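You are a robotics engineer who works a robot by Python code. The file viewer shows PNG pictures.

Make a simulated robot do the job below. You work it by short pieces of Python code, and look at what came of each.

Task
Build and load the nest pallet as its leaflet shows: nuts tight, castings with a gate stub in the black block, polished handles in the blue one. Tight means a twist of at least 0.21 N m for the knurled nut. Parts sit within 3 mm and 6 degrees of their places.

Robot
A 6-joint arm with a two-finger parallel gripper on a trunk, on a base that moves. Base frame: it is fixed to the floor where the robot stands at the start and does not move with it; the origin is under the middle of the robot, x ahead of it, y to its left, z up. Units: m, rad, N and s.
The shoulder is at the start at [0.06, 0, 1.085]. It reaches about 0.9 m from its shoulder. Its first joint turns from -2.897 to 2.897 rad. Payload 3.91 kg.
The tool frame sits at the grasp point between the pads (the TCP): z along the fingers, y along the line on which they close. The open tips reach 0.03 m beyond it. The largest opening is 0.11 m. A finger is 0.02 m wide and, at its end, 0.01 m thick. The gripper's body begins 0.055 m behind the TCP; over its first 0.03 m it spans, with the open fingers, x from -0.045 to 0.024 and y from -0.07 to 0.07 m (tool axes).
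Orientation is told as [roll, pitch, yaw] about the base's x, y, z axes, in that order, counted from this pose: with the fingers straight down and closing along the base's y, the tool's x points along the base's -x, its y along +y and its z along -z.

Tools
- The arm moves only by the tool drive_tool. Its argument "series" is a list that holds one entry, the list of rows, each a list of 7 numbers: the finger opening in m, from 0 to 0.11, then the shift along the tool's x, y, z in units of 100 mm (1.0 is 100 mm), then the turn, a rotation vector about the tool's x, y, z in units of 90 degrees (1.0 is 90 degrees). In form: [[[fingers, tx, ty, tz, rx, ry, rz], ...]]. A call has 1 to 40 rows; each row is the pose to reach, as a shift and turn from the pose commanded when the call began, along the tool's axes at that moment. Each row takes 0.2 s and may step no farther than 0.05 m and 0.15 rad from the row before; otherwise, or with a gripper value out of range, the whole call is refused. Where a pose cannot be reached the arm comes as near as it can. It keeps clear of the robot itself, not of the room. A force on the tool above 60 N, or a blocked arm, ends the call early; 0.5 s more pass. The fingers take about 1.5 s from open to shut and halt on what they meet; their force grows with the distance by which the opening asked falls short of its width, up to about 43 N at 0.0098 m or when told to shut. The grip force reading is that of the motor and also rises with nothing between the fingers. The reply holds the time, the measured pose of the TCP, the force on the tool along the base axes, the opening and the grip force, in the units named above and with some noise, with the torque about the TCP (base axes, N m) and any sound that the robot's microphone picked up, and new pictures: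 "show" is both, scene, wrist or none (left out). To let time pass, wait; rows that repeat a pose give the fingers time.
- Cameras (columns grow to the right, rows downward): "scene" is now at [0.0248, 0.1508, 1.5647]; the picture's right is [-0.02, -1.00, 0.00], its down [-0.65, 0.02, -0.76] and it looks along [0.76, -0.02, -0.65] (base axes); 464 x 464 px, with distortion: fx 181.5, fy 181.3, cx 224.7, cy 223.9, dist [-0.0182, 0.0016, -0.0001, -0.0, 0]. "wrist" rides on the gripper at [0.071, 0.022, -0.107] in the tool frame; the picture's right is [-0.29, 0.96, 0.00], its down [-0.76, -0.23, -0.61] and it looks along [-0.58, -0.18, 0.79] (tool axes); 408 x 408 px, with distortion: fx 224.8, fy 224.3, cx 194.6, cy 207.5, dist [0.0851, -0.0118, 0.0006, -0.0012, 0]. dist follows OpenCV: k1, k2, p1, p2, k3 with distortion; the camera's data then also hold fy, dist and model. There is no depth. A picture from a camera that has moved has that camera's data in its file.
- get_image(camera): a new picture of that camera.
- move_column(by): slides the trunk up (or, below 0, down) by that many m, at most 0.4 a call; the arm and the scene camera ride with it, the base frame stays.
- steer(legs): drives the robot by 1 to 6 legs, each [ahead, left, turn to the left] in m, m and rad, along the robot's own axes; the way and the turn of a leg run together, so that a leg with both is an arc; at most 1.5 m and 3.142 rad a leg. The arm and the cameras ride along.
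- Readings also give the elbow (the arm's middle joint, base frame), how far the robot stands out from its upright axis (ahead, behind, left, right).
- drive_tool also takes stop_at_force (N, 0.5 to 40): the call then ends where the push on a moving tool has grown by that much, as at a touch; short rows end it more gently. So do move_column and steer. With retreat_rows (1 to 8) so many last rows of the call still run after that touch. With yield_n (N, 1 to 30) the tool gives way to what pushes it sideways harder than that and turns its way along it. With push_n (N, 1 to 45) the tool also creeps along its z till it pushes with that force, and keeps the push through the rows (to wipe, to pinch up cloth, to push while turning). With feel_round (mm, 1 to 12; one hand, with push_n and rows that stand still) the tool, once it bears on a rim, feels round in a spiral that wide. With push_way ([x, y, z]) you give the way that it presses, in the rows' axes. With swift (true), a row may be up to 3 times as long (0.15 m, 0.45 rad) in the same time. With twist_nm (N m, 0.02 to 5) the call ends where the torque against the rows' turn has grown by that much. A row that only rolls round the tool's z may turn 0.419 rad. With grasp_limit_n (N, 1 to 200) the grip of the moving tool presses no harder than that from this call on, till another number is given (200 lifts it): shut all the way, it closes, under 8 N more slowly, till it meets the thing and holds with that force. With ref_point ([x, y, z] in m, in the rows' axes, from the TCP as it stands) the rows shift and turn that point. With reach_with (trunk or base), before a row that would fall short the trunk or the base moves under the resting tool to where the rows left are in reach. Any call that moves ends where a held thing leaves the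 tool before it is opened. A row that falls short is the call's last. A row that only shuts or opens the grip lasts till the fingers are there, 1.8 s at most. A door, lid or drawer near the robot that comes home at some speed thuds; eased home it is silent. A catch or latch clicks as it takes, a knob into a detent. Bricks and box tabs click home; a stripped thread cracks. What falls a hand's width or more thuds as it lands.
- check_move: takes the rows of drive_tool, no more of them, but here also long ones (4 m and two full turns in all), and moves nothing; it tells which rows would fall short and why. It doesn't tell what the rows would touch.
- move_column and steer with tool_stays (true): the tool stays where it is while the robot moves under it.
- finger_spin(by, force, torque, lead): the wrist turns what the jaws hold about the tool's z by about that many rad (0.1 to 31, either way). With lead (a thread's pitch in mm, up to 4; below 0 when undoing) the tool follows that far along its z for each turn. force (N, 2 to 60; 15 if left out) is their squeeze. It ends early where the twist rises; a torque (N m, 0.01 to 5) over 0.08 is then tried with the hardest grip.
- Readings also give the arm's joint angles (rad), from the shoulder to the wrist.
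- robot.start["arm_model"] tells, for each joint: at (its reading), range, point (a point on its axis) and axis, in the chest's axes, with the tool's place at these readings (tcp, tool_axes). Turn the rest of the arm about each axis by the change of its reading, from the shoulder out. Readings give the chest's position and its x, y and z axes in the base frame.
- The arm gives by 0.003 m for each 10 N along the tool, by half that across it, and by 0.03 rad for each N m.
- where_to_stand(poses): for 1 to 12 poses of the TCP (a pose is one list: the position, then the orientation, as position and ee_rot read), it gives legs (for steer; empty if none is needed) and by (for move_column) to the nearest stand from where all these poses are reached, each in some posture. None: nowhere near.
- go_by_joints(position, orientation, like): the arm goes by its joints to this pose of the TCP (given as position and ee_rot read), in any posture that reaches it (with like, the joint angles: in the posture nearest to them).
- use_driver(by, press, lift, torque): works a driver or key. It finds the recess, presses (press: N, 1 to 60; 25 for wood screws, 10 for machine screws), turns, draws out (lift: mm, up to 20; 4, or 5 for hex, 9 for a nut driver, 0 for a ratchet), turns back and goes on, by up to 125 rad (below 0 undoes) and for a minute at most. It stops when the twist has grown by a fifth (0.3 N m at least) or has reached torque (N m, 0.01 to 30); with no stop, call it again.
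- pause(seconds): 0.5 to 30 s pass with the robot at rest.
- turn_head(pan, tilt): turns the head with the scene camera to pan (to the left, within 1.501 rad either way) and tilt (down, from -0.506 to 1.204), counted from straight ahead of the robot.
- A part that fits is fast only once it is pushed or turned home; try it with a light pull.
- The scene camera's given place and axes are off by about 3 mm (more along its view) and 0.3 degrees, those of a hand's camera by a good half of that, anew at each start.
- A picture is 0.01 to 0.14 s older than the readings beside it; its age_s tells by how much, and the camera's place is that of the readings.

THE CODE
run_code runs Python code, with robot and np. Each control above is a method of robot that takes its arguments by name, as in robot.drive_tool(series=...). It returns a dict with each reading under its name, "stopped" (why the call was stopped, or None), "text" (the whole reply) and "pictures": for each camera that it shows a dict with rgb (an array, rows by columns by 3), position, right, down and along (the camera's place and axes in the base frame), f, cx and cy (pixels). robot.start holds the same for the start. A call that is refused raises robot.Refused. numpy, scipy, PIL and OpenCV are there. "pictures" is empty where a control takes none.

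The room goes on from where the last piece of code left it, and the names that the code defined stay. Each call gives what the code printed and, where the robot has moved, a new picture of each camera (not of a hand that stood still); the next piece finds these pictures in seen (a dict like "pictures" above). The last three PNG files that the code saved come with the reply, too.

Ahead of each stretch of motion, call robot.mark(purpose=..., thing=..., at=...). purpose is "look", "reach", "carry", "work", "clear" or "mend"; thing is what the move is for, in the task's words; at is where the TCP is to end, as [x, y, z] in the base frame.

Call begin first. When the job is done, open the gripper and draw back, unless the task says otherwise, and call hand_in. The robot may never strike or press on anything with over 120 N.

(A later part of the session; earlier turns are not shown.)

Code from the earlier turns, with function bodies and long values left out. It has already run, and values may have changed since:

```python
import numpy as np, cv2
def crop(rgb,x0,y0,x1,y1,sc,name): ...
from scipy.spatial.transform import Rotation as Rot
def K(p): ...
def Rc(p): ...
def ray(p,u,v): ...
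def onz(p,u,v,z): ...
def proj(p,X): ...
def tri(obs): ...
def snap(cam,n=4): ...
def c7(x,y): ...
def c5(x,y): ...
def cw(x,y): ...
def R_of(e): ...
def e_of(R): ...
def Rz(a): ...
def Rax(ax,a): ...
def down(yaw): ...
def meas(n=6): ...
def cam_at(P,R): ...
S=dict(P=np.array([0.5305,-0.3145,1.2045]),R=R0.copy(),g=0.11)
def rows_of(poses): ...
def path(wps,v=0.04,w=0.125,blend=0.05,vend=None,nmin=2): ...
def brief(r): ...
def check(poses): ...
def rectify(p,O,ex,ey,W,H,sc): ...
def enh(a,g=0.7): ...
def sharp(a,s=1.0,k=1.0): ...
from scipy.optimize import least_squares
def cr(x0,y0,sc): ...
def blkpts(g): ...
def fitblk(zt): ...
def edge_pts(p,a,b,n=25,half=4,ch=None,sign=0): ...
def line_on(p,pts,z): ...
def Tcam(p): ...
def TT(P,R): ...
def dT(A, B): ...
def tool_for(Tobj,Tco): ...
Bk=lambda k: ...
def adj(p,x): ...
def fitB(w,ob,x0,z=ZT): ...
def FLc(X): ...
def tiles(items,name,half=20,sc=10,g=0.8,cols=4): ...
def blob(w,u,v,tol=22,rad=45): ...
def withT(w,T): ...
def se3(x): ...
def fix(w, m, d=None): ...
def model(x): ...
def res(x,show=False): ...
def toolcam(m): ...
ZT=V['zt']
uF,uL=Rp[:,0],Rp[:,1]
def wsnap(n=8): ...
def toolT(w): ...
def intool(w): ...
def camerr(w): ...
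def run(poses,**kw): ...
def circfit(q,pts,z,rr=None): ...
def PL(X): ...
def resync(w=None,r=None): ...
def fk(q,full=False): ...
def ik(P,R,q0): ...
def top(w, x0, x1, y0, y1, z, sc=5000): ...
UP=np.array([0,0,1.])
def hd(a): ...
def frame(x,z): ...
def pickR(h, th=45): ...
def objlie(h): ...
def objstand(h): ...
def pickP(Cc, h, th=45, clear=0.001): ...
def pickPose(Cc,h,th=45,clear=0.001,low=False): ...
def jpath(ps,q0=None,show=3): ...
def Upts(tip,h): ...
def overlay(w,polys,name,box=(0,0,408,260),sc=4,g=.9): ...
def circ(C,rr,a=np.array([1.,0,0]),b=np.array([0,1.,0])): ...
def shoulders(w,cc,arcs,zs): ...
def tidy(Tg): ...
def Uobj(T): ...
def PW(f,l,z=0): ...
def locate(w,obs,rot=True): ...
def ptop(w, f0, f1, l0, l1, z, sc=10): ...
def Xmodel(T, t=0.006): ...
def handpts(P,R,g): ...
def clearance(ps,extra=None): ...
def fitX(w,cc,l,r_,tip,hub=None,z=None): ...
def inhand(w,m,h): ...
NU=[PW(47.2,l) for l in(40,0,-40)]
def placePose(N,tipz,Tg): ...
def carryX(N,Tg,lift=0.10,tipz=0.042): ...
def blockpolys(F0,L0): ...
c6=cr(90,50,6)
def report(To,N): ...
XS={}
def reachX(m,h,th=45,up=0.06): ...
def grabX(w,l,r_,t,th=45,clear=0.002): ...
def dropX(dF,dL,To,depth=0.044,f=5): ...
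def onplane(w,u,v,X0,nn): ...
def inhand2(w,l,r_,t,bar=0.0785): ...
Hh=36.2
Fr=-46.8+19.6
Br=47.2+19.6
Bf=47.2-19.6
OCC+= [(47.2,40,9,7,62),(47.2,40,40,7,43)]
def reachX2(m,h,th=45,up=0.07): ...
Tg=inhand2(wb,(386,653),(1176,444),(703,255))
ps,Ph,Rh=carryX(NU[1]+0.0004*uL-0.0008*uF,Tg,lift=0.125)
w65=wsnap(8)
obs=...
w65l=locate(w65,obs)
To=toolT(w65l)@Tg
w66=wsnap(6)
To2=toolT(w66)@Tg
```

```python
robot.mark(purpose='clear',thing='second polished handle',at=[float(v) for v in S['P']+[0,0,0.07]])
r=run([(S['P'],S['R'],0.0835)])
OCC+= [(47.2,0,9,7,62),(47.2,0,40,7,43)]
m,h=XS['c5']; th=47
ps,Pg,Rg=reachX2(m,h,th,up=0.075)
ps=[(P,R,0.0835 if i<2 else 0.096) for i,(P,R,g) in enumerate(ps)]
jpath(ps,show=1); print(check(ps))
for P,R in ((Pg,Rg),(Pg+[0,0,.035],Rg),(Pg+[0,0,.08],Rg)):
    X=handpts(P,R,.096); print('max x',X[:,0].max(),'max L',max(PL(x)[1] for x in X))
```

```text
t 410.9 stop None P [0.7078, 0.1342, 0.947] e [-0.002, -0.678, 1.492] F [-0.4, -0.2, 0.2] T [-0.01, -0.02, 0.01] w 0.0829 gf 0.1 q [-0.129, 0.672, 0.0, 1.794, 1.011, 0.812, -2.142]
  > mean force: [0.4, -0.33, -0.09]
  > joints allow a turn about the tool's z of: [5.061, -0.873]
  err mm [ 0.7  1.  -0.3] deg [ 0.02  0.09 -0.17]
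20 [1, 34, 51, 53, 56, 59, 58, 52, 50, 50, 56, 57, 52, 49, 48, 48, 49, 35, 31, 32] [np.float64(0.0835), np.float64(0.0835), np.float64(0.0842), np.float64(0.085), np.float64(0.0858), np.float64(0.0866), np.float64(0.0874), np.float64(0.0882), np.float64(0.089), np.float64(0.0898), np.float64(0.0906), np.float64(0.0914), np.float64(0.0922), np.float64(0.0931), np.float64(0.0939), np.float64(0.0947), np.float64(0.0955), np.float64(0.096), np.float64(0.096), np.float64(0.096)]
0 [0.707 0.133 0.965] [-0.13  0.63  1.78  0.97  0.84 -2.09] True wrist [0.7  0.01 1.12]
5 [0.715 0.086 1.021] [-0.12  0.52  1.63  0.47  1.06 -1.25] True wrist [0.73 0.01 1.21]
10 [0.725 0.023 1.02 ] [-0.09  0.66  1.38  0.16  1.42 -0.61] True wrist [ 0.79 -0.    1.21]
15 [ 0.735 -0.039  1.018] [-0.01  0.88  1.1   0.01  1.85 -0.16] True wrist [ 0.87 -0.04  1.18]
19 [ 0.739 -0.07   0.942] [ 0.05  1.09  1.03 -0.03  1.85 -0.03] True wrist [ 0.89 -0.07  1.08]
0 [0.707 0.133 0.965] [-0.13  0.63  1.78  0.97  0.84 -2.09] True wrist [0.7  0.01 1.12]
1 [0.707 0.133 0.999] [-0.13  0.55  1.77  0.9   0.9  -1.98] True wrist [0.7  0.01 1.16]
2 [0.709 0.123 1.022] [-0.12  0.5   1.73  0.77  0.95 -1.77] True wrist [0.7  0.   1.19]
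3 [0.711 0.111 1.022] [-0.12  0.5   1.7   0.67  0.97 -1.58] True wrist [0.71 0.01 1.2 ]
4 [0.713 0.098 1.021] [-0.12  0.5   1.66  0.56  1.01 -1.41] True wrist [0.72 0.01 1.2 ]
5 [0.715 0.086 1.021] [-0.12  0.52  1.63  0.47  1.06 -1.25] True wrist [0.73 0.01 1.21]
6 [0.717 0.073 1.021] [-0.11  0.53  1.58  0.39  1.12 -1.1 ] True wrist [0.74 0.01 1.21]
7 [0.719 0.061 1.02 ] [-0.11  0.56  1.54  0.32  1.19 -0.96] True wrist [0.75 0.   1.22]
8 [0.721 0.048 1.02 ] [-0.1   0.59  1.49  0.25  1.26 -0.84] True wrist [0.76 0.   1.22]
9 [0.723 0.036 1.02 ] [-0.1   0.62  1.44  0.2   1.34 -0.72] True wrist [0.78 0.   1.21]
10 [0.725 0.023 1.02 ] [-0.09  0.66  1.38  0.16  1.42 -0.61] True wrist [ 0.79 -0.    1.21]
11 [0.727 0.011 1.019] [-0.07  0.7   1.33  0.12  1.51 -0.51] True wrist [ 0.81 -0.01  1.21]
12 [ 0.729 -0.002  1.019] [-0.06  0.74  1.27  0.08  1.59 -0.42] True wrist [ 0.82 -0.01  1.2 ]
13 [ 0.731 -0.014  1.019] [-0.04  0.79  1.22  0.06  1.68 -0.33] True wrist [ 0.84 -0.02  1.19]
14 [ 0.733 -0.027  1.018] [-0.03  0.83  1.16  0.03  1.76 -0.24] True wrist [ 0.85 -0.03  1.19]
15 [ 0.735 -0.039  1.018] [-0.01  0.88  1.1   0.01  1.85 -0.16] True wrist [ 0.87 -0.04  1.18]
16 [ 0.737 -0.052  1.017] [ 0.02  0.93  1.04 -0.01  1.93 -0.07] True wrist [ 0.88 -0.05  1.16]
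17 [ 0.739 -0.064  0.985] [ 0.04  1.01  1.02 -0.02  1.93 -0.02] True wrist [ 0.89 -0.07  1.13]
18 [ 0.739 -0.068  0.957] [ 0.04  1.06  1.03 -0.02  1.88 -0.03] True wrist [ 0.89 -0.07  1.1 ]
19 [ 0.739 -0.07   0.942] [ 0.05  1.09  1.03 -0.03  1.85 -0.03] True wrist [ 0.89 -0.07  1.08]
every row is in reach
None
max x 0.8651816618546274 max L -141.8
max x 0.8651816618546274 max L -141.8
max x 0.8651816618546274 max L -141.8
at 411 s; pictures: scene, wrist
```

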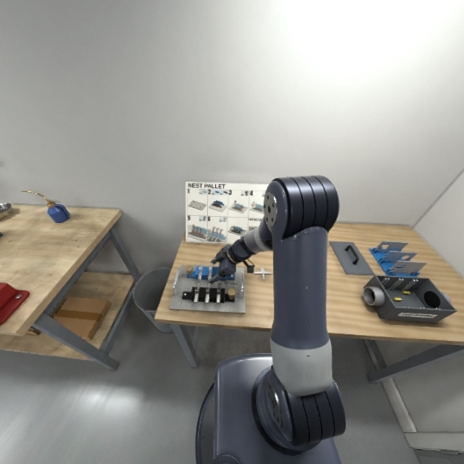

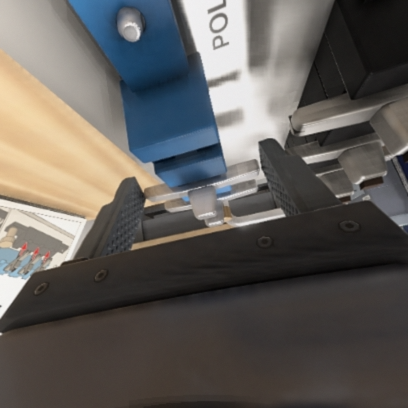

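```python
robot.mark(purpose='reach',thing='third polished handle',at=[float(v) for v in Pg])
r=run(ps); w67=wsnap(8); camerr(w67)
overlay(w67,[Xmodel(TT(m,objlie(h)),.004)],'a.png',box=(90,100,310,250),sc=7)
s=snap('scene',6); crop(s['rgb'],160,170,320,320,7,'b.png')
```

```text
t 415.5 stop None P [0.7387, -0.0686, 0.9431] e [-0.007, 0.82, -0.02] F [0.1, -0.8, 0.1] T [-0.02, -0.01, 0.0] w 0.0959 gf 0.1 q [0.044, 1.079, 0.0, 1.037, -0.028, 1.845, -0.026]
  > joints allow a turn about the tool's z of: [2.967, -2.967]
  err mm [0.2 1.2 0.7] deg [-0.27 -0.01 -0.11]
  cam-derived tool vs cmd (array([ 1.06, -0.35,  0.26]), array([-0.36,  0.  , -0.03]))
at 416 s; pictures: scene, wrist, a.png, b.png
```

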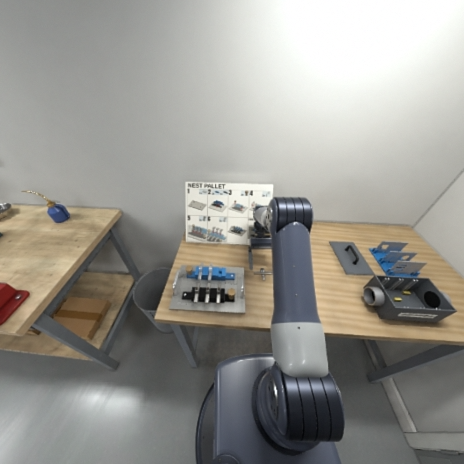

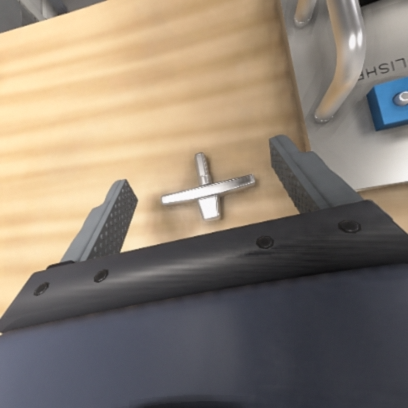

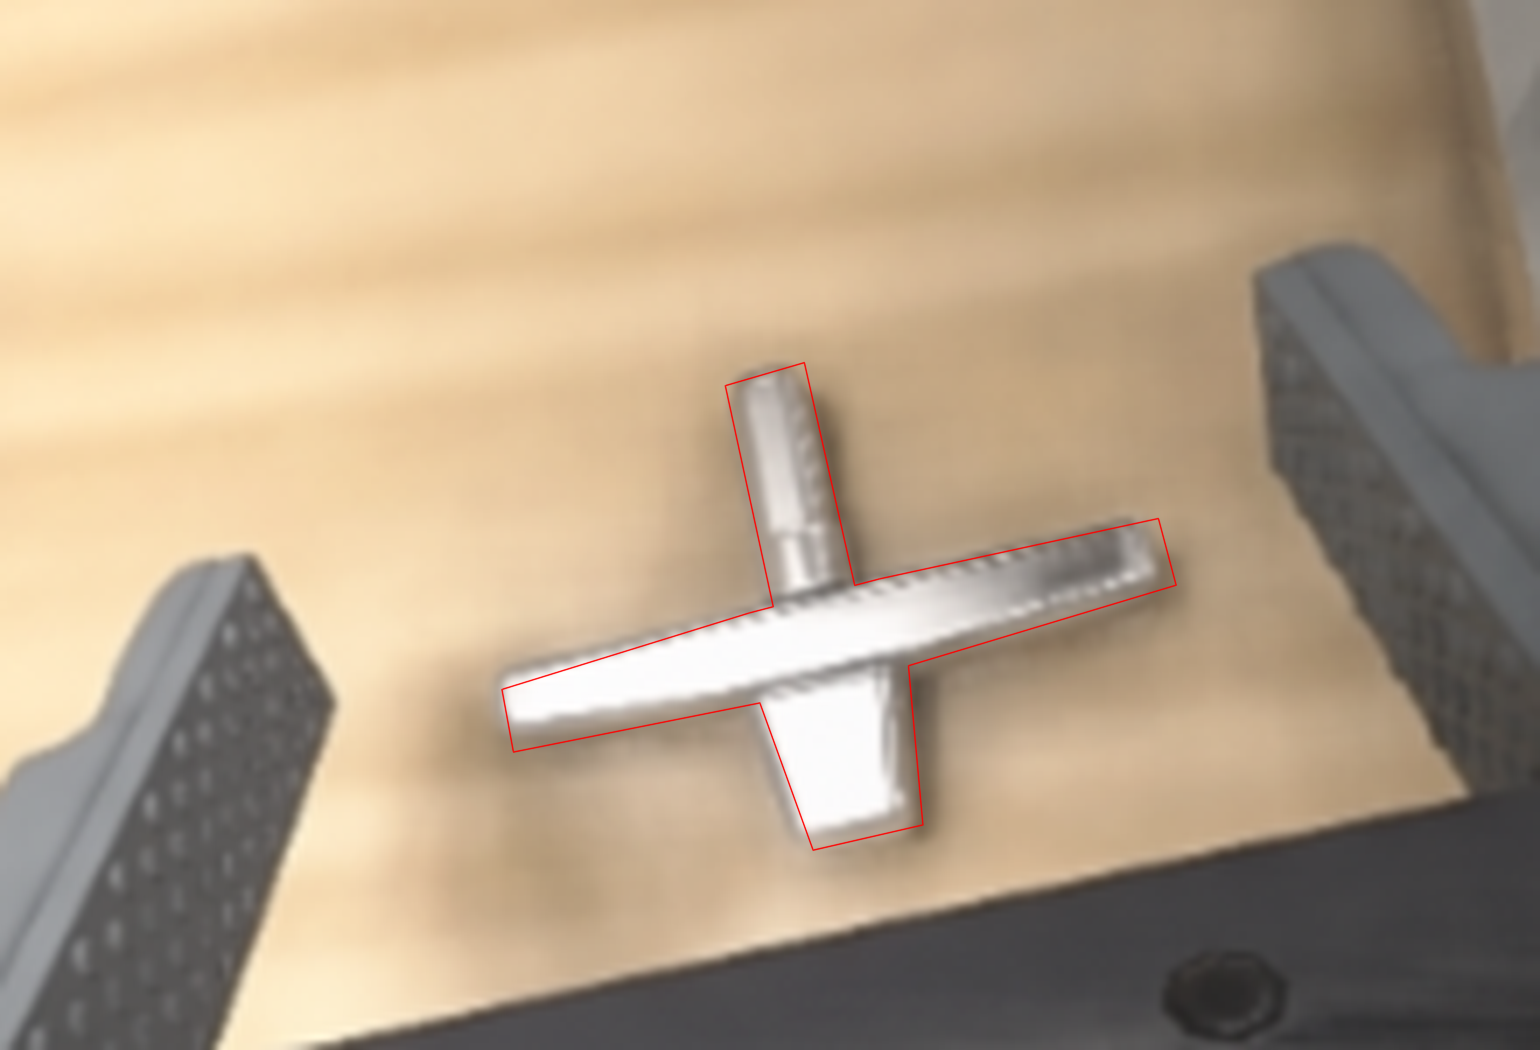

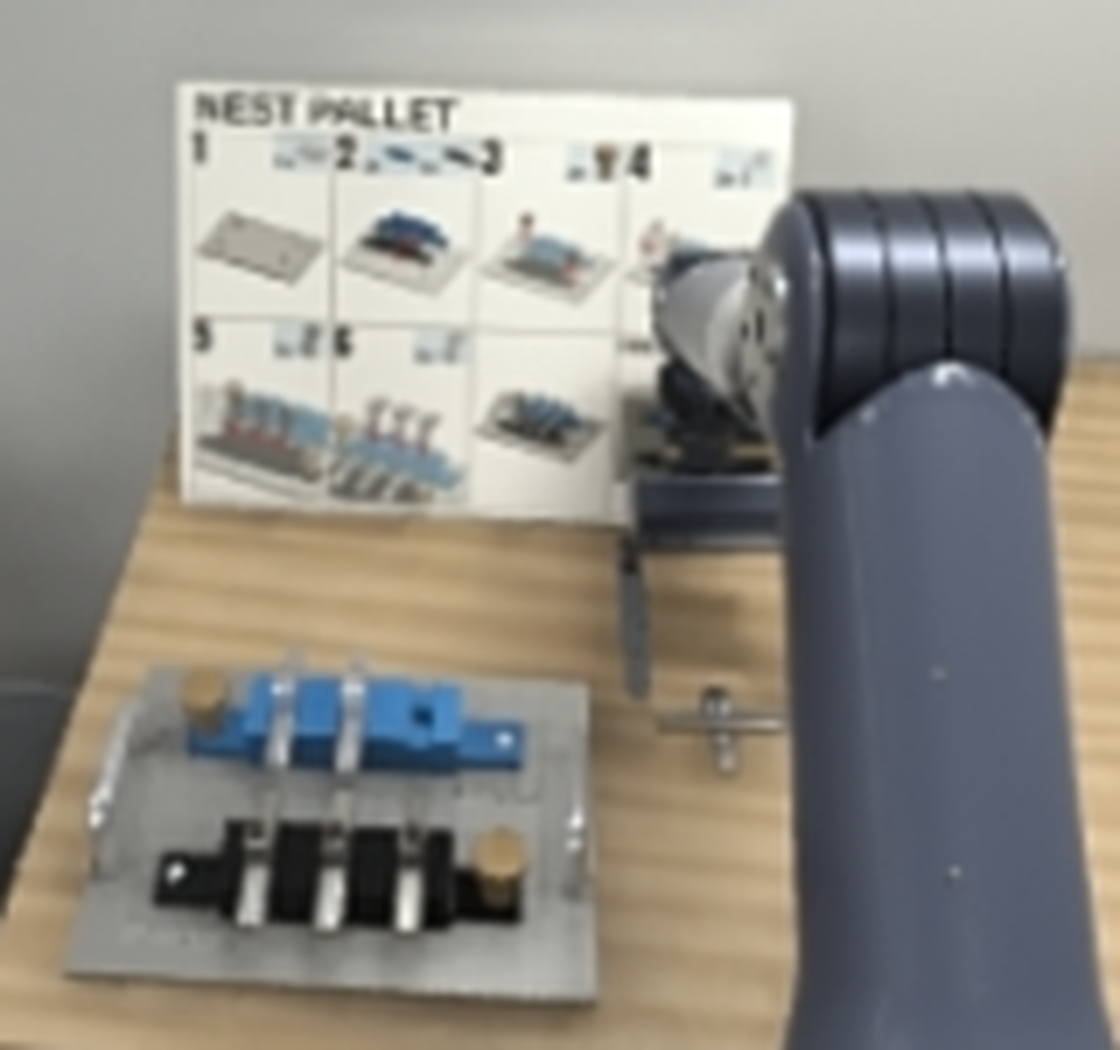

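```python
c7s=cr(160,170,7)
A=onz(s,*c7s(185,502),ZT); B=onz(s,*c7s(620,521),ZT); print(A,B)
e=(B-A)/np.linalg.norm(B-A); n_=np.cross(UP,e); n_*=np.sign(n_[0])
def f(x):
    top=A+x[0]*n_+x[1]*UP; return np.r_[proj(s,top)[0]-c7s(178,83),proj(s,top+x[2]*e)[0]-c7s(793,100),proj(s,A+x[2]*e*0.75)[0]-c7s(620,521)]
o=least_squares(f,[.1,.2,.4]); print(o.x,o.fun,'lean',np.degrees(np.arctan2(o.x[0],o.x[1])))
up_=(o.x[0]*n_+o.x[1]*UP); up_/=np.linalg.norm(up_); nn=np.cross(e,up_); nn*=-np.sign(nn[0])
for d in (0.06,0.1,0.15,0.21):
    p=Pg-Rg[:,2]*d; print(d,p.round(3),'dist to leaflet plane',round((p-A)@nn,3))
print(min((x-A)@nn for x in handpts(Pg,Rg,.09)))
```

```text
[0.9416 0.2907 0.8776] [ 0.9136 -0.0317  0.8776]
[0.1511 0.2659 0.4275] [ 0.3311 -0.04    0.4058  0.0673 -0.5845 -0.0164] lean 29.610253461559658
0.06 [ 0.782 -0.07   0.948] dist to leaflet plane 0.146
0.1 [ 0.812 -0.071  0.976] dist to leaflet plane 0.134
0.15 [ 0.848 -0.071  1.01 ] dist to leaflet plane 0.119
0.21 [ 0.892 -0.072  1.051] dist to leaflet plane 0.101
0.0774992139353969
at 416 s; pictures: none, as the robot has not moved
```

```python
wa,wb=grabX(w67,(499,703),(1154,549),(765,368),th,0.0025)
```

```text
cross [ 0.7219 -0.0706  0.8851] heading 178.01 bar 0.0794 tip along/side 0.0341 -0.0002
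t 416.8 stop None P [0.7353, -0.0716, 0.9089] e [-0.007, 0.825, -0.039] F [-0.4, -0.1, 0.5] T [0.0, -0.01, 0.01] w 0.0908 gf 0.0 q [0.051, 1.14, 0.0, 1.037, -0.017, 1.787, -0.014]
  > joints allow a turn about the tool's z of: [2.967, -2.967]
  err mm [-1.2 -0.7  1. ] deg [-0.26  0.28  0.05]
  cam-derived tool vs cmd (array([ 0.59, -1.12,  0.47]), array([-0.35,  0.22,  0.02]))
corner z 0.8803764724705908 0.880947849059247
t 417.8 stop None P [0.7352, -0.0716, 0.909] e [0.0, 0.821, -0.034] F [0.4, -0.6, -0.4] T [0.01, 0.01, -0.01] w 0.0791 gf 42.9 q [0.052, 1.136, 0.0, 1.042, -0.014, 1.782, -0.019]
  > mean force: [0.15, -0.25, -0.01]
  > joints allow a turn about the tool's z of: [2.967, -2.967]
  err mm [-1.3 -0.7  1.1] deg [0.   0.04 0.04]
  cam-derived tool vs cmd (array([ 0.41, -1.07,  0.17]), array([ 0.11, -0.04, -0.07]))
at 418 s; pictures: scene, wrist, a.png
```

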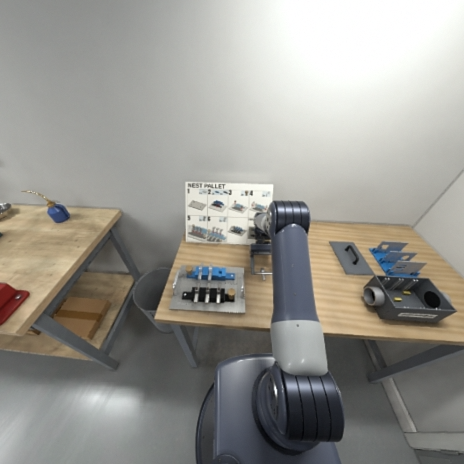

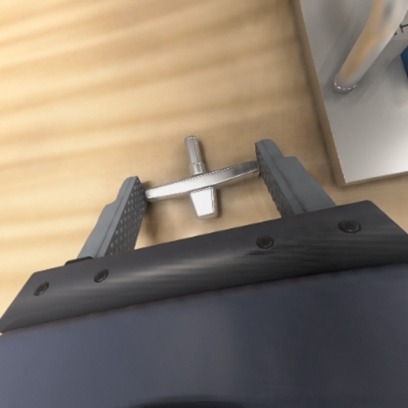

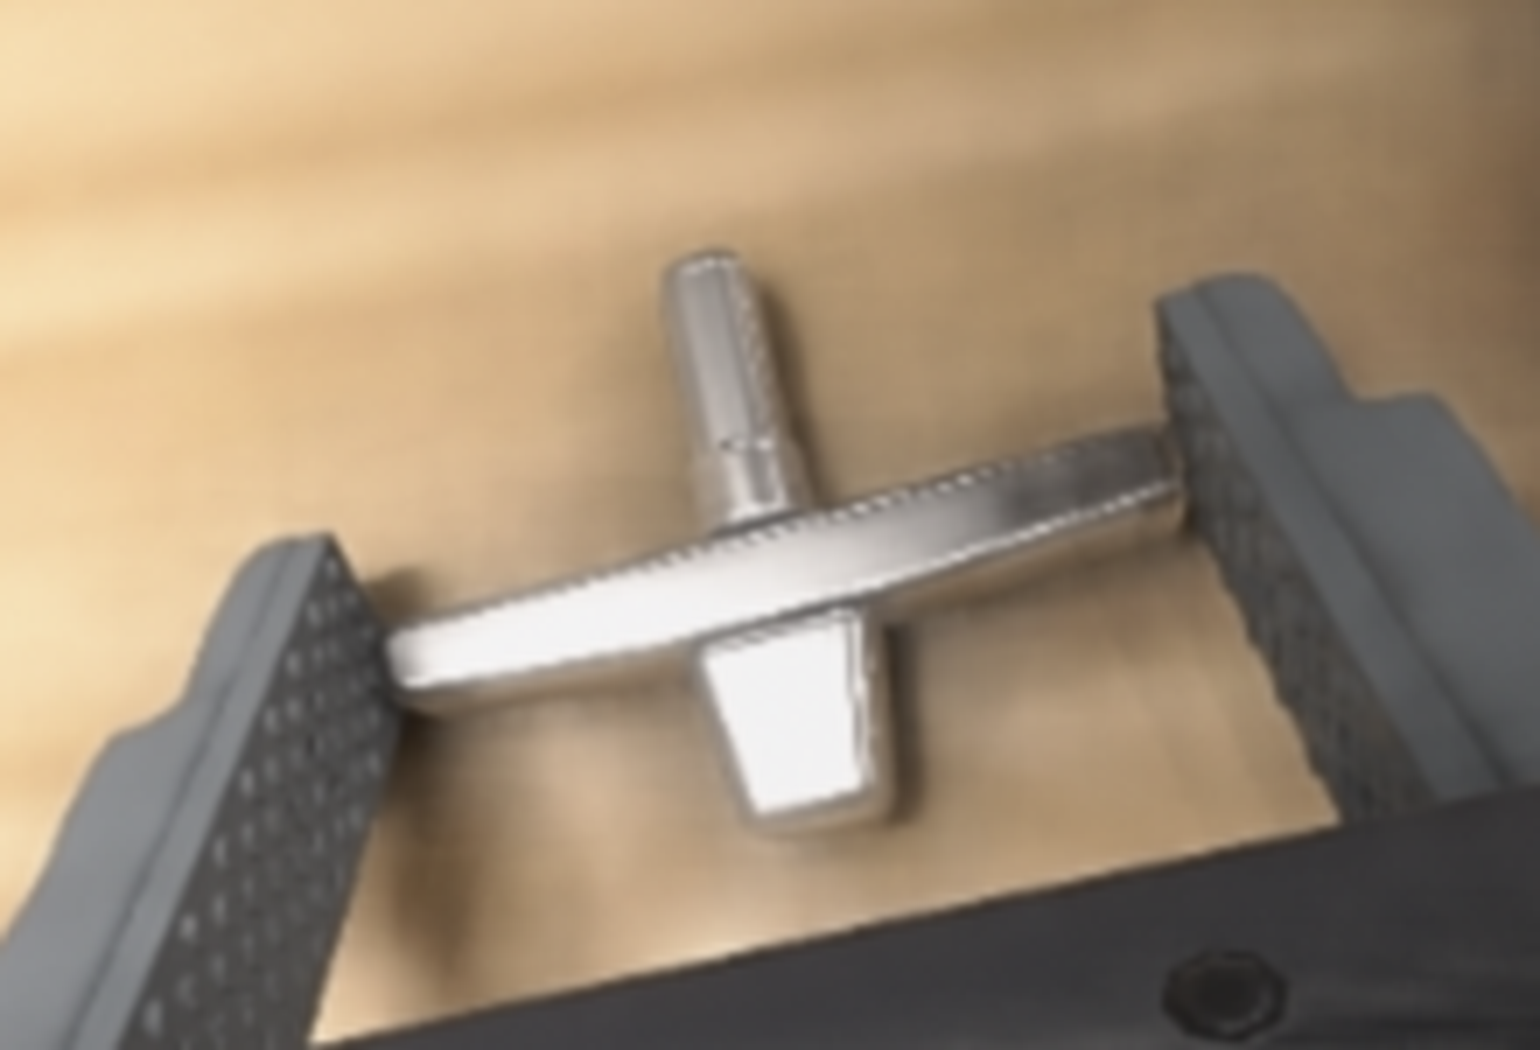

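```python
Tg=inhand2(wb,(387,661),(1178,455),(704,252))
ps,Ph,Rh=carryX(NU[2]+0.0004*uL-0.0012*uF,Tg,lift=0.115); jpath(ps[:8],show=1); check(ps)
```

```text
cross [ 0.7207 -0.071   0.8851] heading 177.75 bar 0.0788 tip along/side 0.0338 -0.0004
  depth change by bar length mm 0.6
  cross [ 0.7208 -0.0709  0.8855] heading 177.75 bar 0.0786 tip along/side 0.0337 -0.0004
[[ 0.7309 -0.0036  0.6824 -0.0055]
 [ 0.0019  1.      0.0034  0.0004]
 [-0.6824 -0.0013  0.731   0.0272]
 [ 0.      0.      0.      1.    ]]
21 [17, 48, 57, 67, 63, 60, 58, 56, 46, 37, 29, 23, 22, 22, 29, 39, 43, 43, 41, 17, 5]
0 [ 0.736 -0.071  0.923] [ 0.06  1.11  1.03 -0.02  1.81 -0.02] True wrist [ 0.89 -0.08  1.06]
4 [ 0.733 -0.053  1.023] [ 0.03  0.86  1.12  0.01  1.84 -0.18] True wrist [ 0.86 -0.06  1.18]
8 [ 0.725 -0.014  1.023] [-0.01  0.68  1.35  0.13  1.5  -0.56] True wrist [ 0.8  -0.04  1.21]
12 [0.717 0.025 1.024] [-0.01  0.54  1.56  0.34  1.21 -1.04] True wrist [ 0.75 -0.04  1.22]
16 [0.709 0.064 1.024] [ 0.01  0.49  1.72  0.69  1.04 -1.68] True wrist [ 0.71 -0.05  1.19]
20 [0.704 0.091 0.984] [ 0.01  0.6   1.8   0.98  0.96 -2.18] True wrist [ 0.69 -0.05  1.13]
0 [ 0.736 -0.071  0.923] [ 0.06  1.11  1.03 -0.02  1.81 -0.02] True wrist [ 0.89 -0.08  1.06]
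1 [ 0.736 -0.071  0.954] [ 0.06  1.06  1.04 -0.02  1.87 -0.02] True wrist [ 0.89 -0.08  1.09]
2 [ 0.736 -0.07   0.992] [ 0.05  1.    1.03 -0.02  1.93 -0.03] True wrist [ 0.89 -0.08  1.13]
3 [ 0.735 -0.063  1.021] [ 0.04  0.92  1.06 -0.01  1.92 -0.09] True wrist [ 0.88 -0.07  1.17]
4 [ 0.733 -0.053  1.023] [ 0.03  0.86  1.12  0.01  1.84 -0.18] True wrist [ 0.86 -0.06  1.18]
5 [ 0.731 -0.043  1.023] [ 0.01  0.81  1.18  0.03  1.75 -0.27] True wrist [ 0.85 -0.05  1.19]
6 [ 0.729 -0.033  1.023] [ 0.    0.77  1.24  0.06  1.67 -0.36] True wrist [ 0.83 -0.05  1.2 ]
7 [ 0.727 -0.024  1.023] [-0.    0.72  1.29  0.09  1.58 -0.46] True wrist [ 0.82 -0.04  1.21]
every row is in reach
at 418 s; pictures: scene, wrist
```

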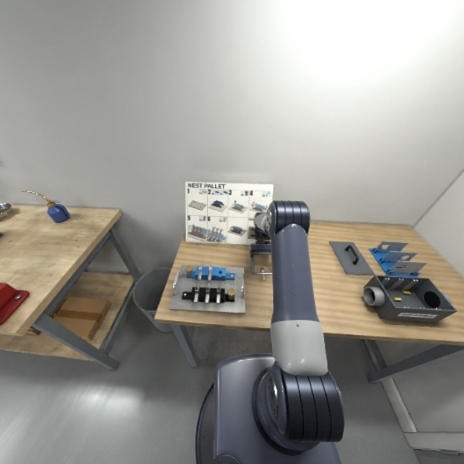

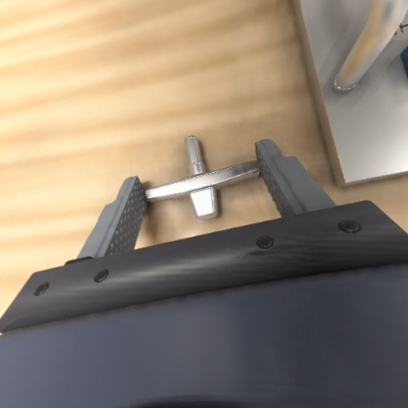

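```python
robot.mark(purpose='carry',thing='third polished handle',at=[float(v) for v in Ph-[0,0,0.039]])
r=run(ps); w68=wsnap(8); camerr(w68); To=toolT(w68)@Tg; report(To,NU[2])
overlay(w68,blockpolys(-46.8,-.5)+blockpolys(47.2,0)+[Xmodel(To,.004)],'a.png',box=(90,50,330,240),sc=6,g=.9)
crop(w68['rgb'],90,50,330,240,6,'b.png')
```

```text
t 422.5 stop None P [0.7033, 0.0899, 0.9831] e [-0.004, -0.749, 1.498] F [-1.2, -0.3, -1.3] T [-0.08, 0.02, 0.0] w 0.0791 gf 42.7 q [0.007, 0.593, 0.0, 1.81, 0.979, 0.962, -2.187]
  > joints allow a turn about the tool's z of: [5.061, -0.698]
  err mm [-1.  -1.4 -0.9] deg [-0.11  0.04  0.14]
  cam-derived tool vs cmd (array([ 0.25, -0.8 ,  0.59]), array([-0.07,  0.04,  0.14]))
  centre [ 46.3 -40.4  76.6] tip [ 46.2 -40.4  42.6] nest [ 47.2 -40.    0. ] yaw err 0.14 stem lean F,L deg [-0.03 -0.07]
at 422 s; pictures: scene, wrist, a.png, b.png
```

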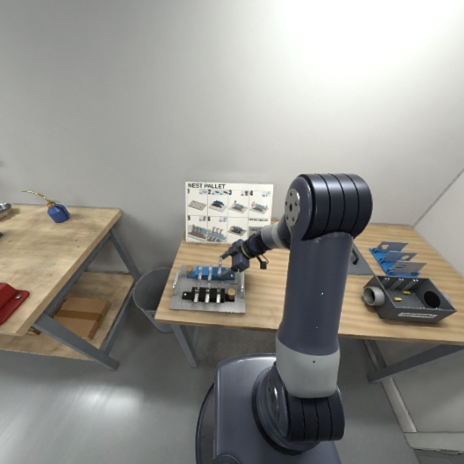

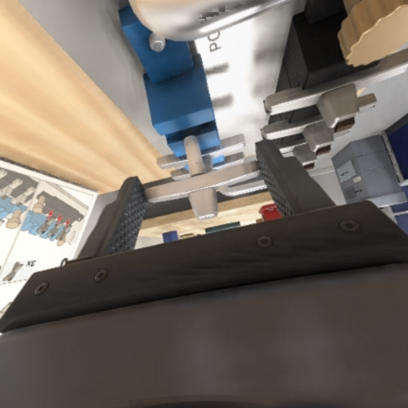

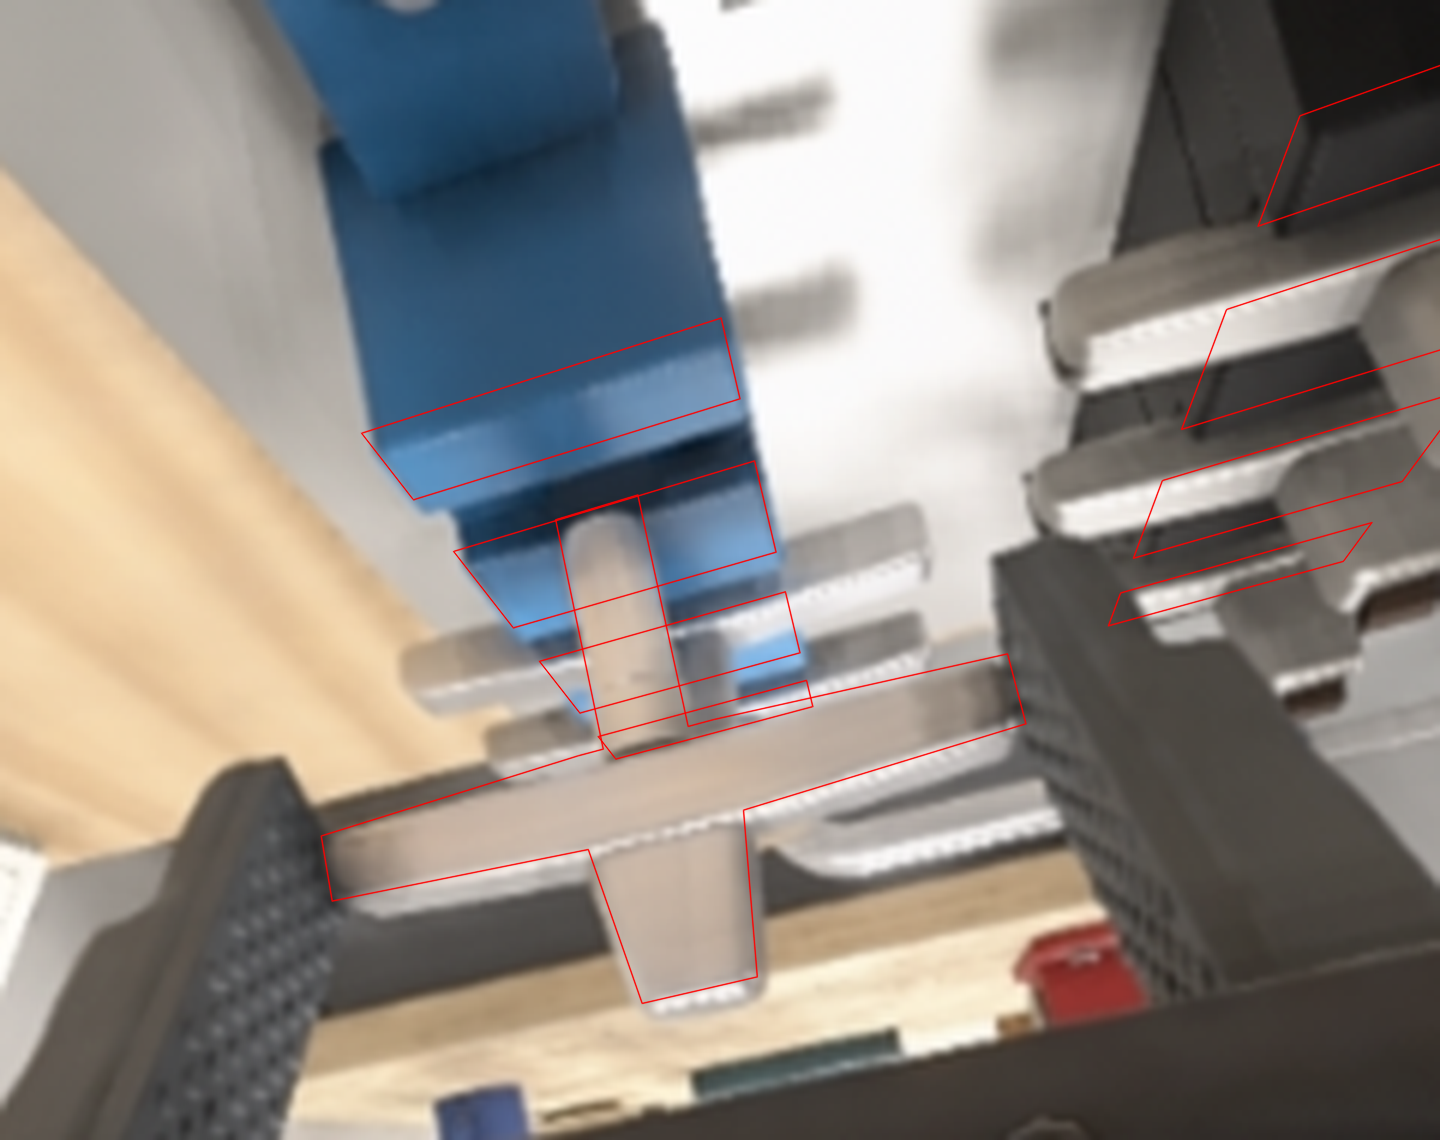

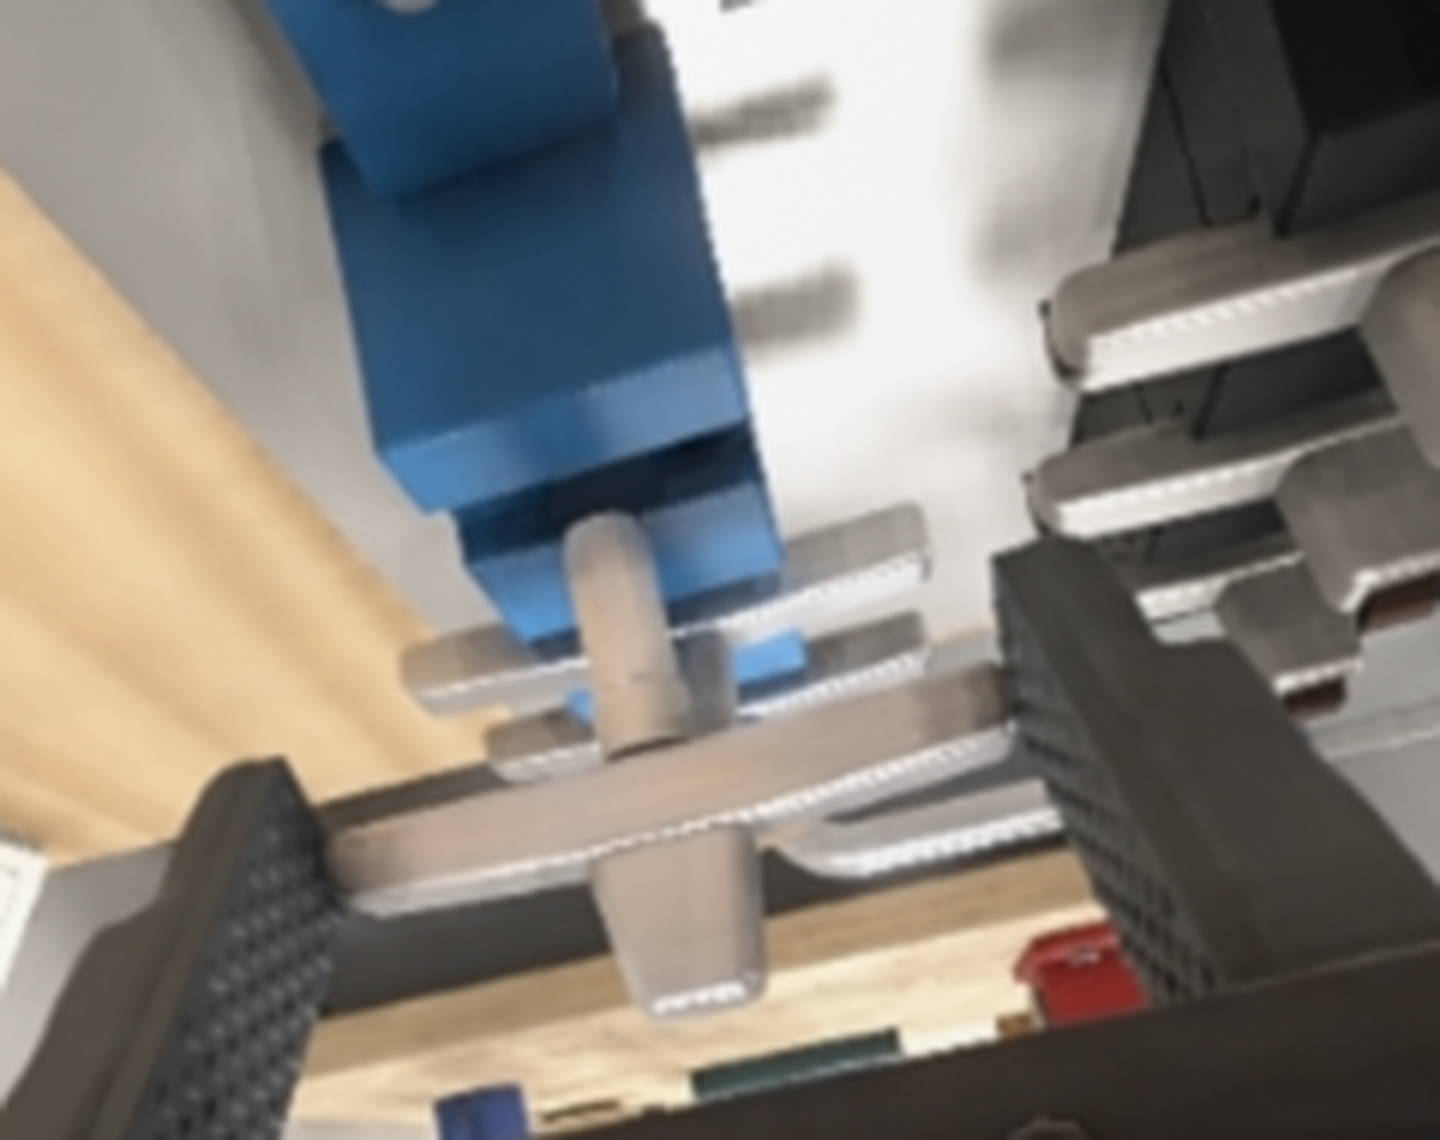

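```python
obs=[(PW(Br,-62,Hh),c6(378,455)),(PW(Br,-47.5,Hh),c6(423,515)),(PW(Br,-33,Hh),c6(468,567)),(PW(Br,-7.5,Hh),c6(523,642)),
(PW(Bf,-62,Hh),c6(736,340)),(PW(Bf,-47.5,Hh),c6(750,418)),(PW(Bf,-33,Hh),c6(763,476)),(PW(Bf,-7.5,Hh),c6(783,568)),(PW(Bf,32.5,Hh),c6(806,666)),(PW(Fr,-48,Hh),c6(1280,237)),(PW(Fr,-8,Hh),c6(1197,438))]
w68l=locate(w68,obs); To=toolT(w68l)@Tg; report(To,NU[2])
print(proj(w68l,(To@[0,0,.034,1])[:3]), c6(601,514))
```

```text
locate: shift mm [ 1.1  0.1 -3. ] deg [ 0.01  0.11 -0.04] res px [-0.5 -0.3  0.2  0.2 -0.5  0.2 -0.1 -0.1 -0.2 -0.3  0.3 -0.5  0.5  0.3  0.5 -0.4  0.4 -0.3 -0.4  0.5 -0.1  0.6]
  centre [ 47.4 -40.3  73.5] tip [ 47.3 -40.3  39.5] nest [ 47.2 -40.    0. ] yaw err 0.1 stem lean F,L deg [-0.14 -0.07]
[[190.2339 136.6625]] (189.75, 135.25)
at 422 s; pictures: none, as the robot has not moved
```

```python
r=dropX(0.1,-0.5,To)
w69=wsnap(6); To2=toolT(w69)@Tg; report(To2,NU[2])
overlay(w69,blockpolys(47.2,0)+[Xmodel(To2,.004)],'a.png',box=(90,50,330,240),sc=6,g=.9)
```

```text
t 425.5 stop stopped in row 12: the force on the tool changed by as much as was asked; the commanded pose now lies on the row's line, as far along as the tool got P [0.7037, 0.0911, 0.9454] e [-0.004, -0.749, 1.496] F [1.0, 1.8, -1.6] T [-0.05, -0.02, -0.04] w 0.0791 gf 42.8 q [0.009, 0.691, 0.0, 1.819, 1.045, 0.906, -2.3]
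  > joints allow a turn about the tool's z of: [5.236, -0.698]
  > stopped in row 12: the force on the tool changed by as much as was asked; the commanded pose now lies on the row's line, as far along as the tool got
  err mm [-0.6  0.4  0. ] deg [-0.16  0.14  0.09]
  centre [ 45.7 -41.7  37.6] tip [ 45.6 -41.7   3.6] nest [ 47.2 -40.    0. ] yaw err -0.03 stem lean F,L deg [-0.05 -0.09]
at 426 s; pictures: scene, wrist, a.png
```

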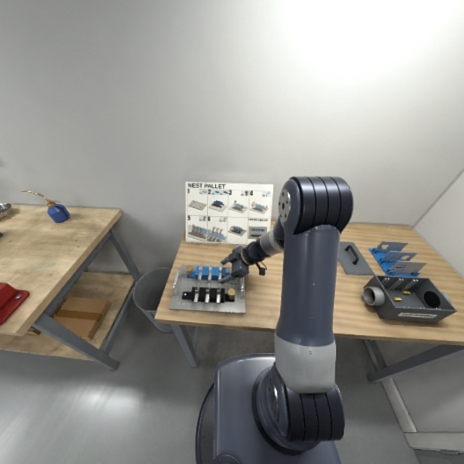

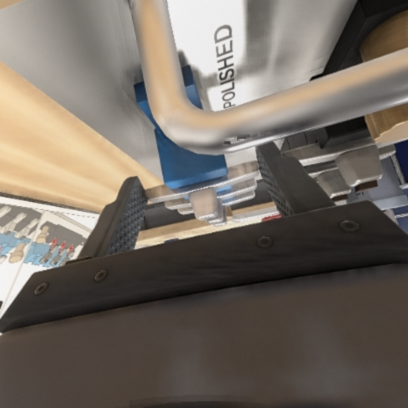

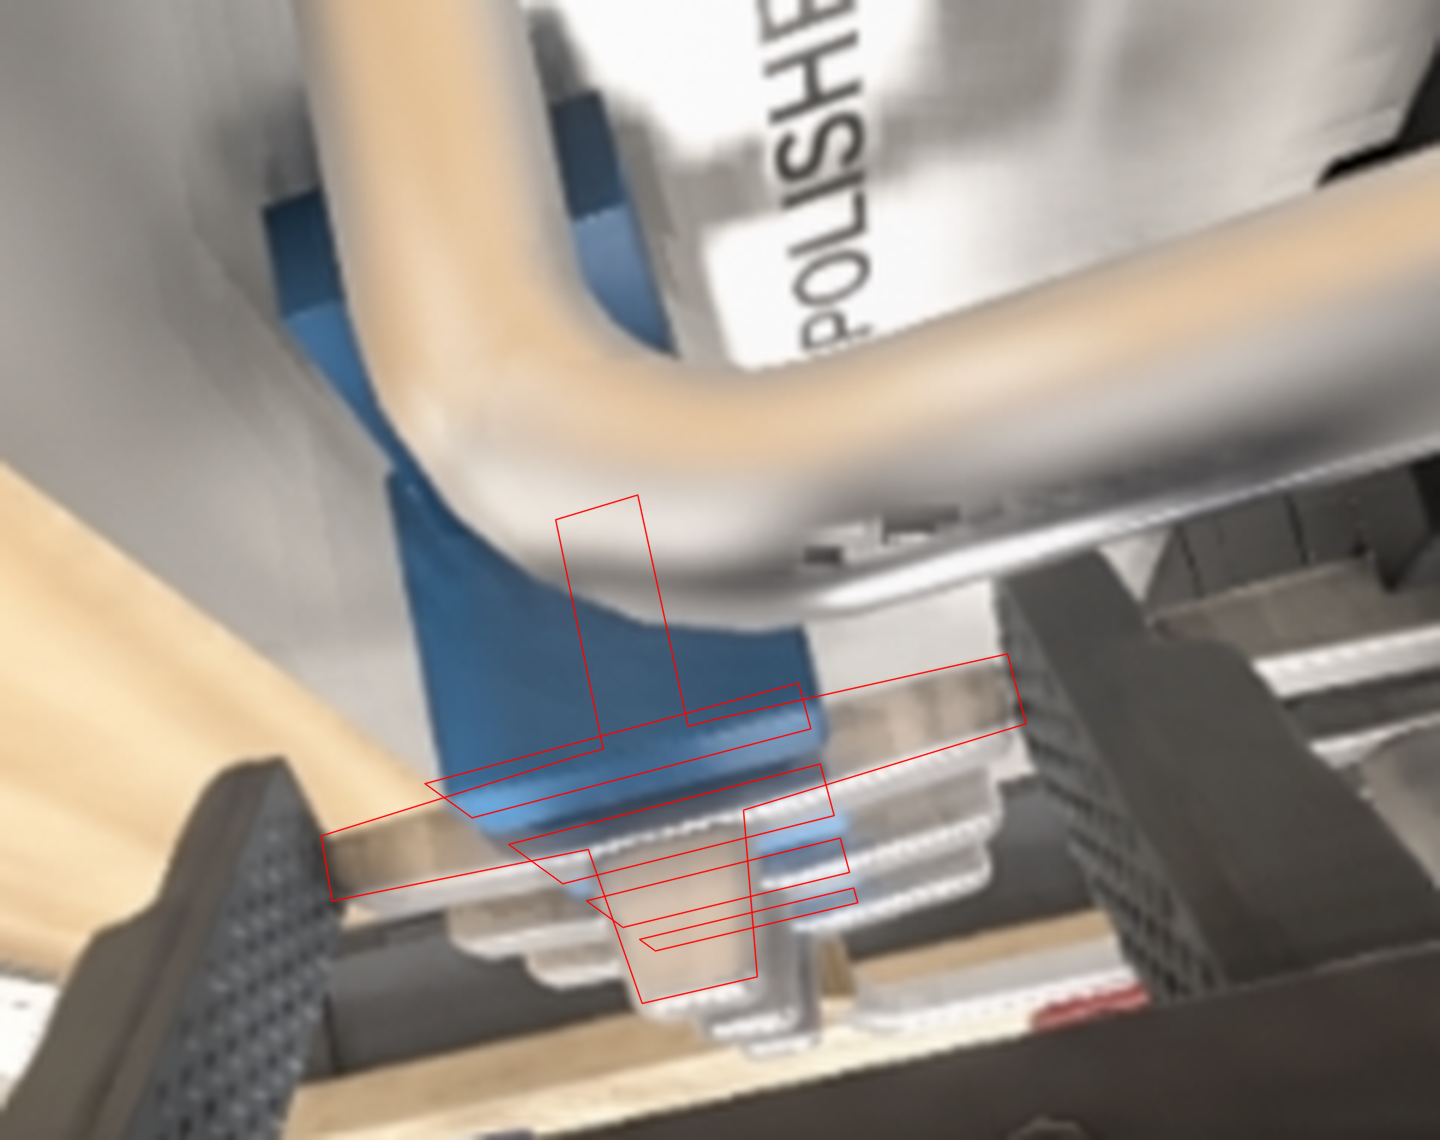

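```python
Pe=PW(15,-120,170); Re=Rot.from_rotvec(-uF*np.radians(22)).as_matrix()@S['R']
if Re[2,2]>S['R'][2,2]: Re=Rot.from_rotvec(uF*np.radians(22)).as_matrix()@S['R']
print(Re[:,2],S['R'][:,2])
robot.mark(purpose='clear',thing='third polished handle',at=[float(v) for v in Pe])
r=run([(S['P'],S['R'],0.0835)])
OCC+= [(47.2,-40,9,7,62),(47.2,-40,40,7,43)]
ps=path([(S['P']+[0,0,0.07],S['R'],0.0835),(Pe,Re,0.10)],blend=[0.03],v=0.04,w=0.12)
ps=[(P,R,0.0835 if i<2 else 0.10) for i,(P,R,g) in enumerate(ps)]
cl=clearance(ps); print(cl); jpath(ps,show=3)
assert min(cl[1:])>10
r=run(ps); w70=wsnap(8); crop(w70['rgb'],0,0,408,270,4,'a.png')
s=snap('scene',8); crop(s['rgb'],160,170,320,320,7,'b.png')
```

```text
[ 0.0319  0.3583 -0.9331] [ 0.0577  0.6806 -0.7304]
t 426.1 stop None P [0.7041, 0.091, 0.9451] e [-0.002, -0.749, 1.496] F [-0.2, 0.5, -0.7] T [-0.01, -0.01, 0.01] w 0.0831 gf 0.0 q [0.009, 0.693, 0.0, 1.817, 1.045, 0.904, -2.299]
  > mean force: [-0.11, 0.31, -0.37]
  > joints allow a turn about the tool's z of: [5.236, -0.698]
  err mm [-0.2  0.3 -0.3] deg [-0.15  0.22  0.17]
[2, 24, 41, 58, 71, 76, 80]
0 [0.704 0.091 0.96 ] [ 0.01  0.66  1.81  1.02  0.92 -2.26] True wrist [ 0.69 -0.05  1.11]
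3 [0.689 0.067 1.036] [ 0.    0.41  1.8   0.71  1.01 -1.91] True wrist [ 0.68 -0.05  1.21]
6 [0.668 0.036 1.062] [-0.02  0.29  1.79  0.42  1.06 -1.68] True wrist [ 0.66 -0.04  1.25]
t 428.5 stop None P [0.6675, 0.0382, 1.0617] e [-0.005, -0.363, 1.49] F [0.3, 0.7, 0.1] T [0.01, 0.0, -0.02] w 0.1004 gf 0.1 q [-0.026, 0.283, 0.0, 1.796, 0.417, 1.059, -1.672]
  > joints allow a turn about the tool's z of: [4.538, -1.222]
  err mm [-0.9  2.1 -0.2] deg [-0.28  0.01 -0.3 ]
at 429 s; pictures: scene, wrist, a.png, b.png
```

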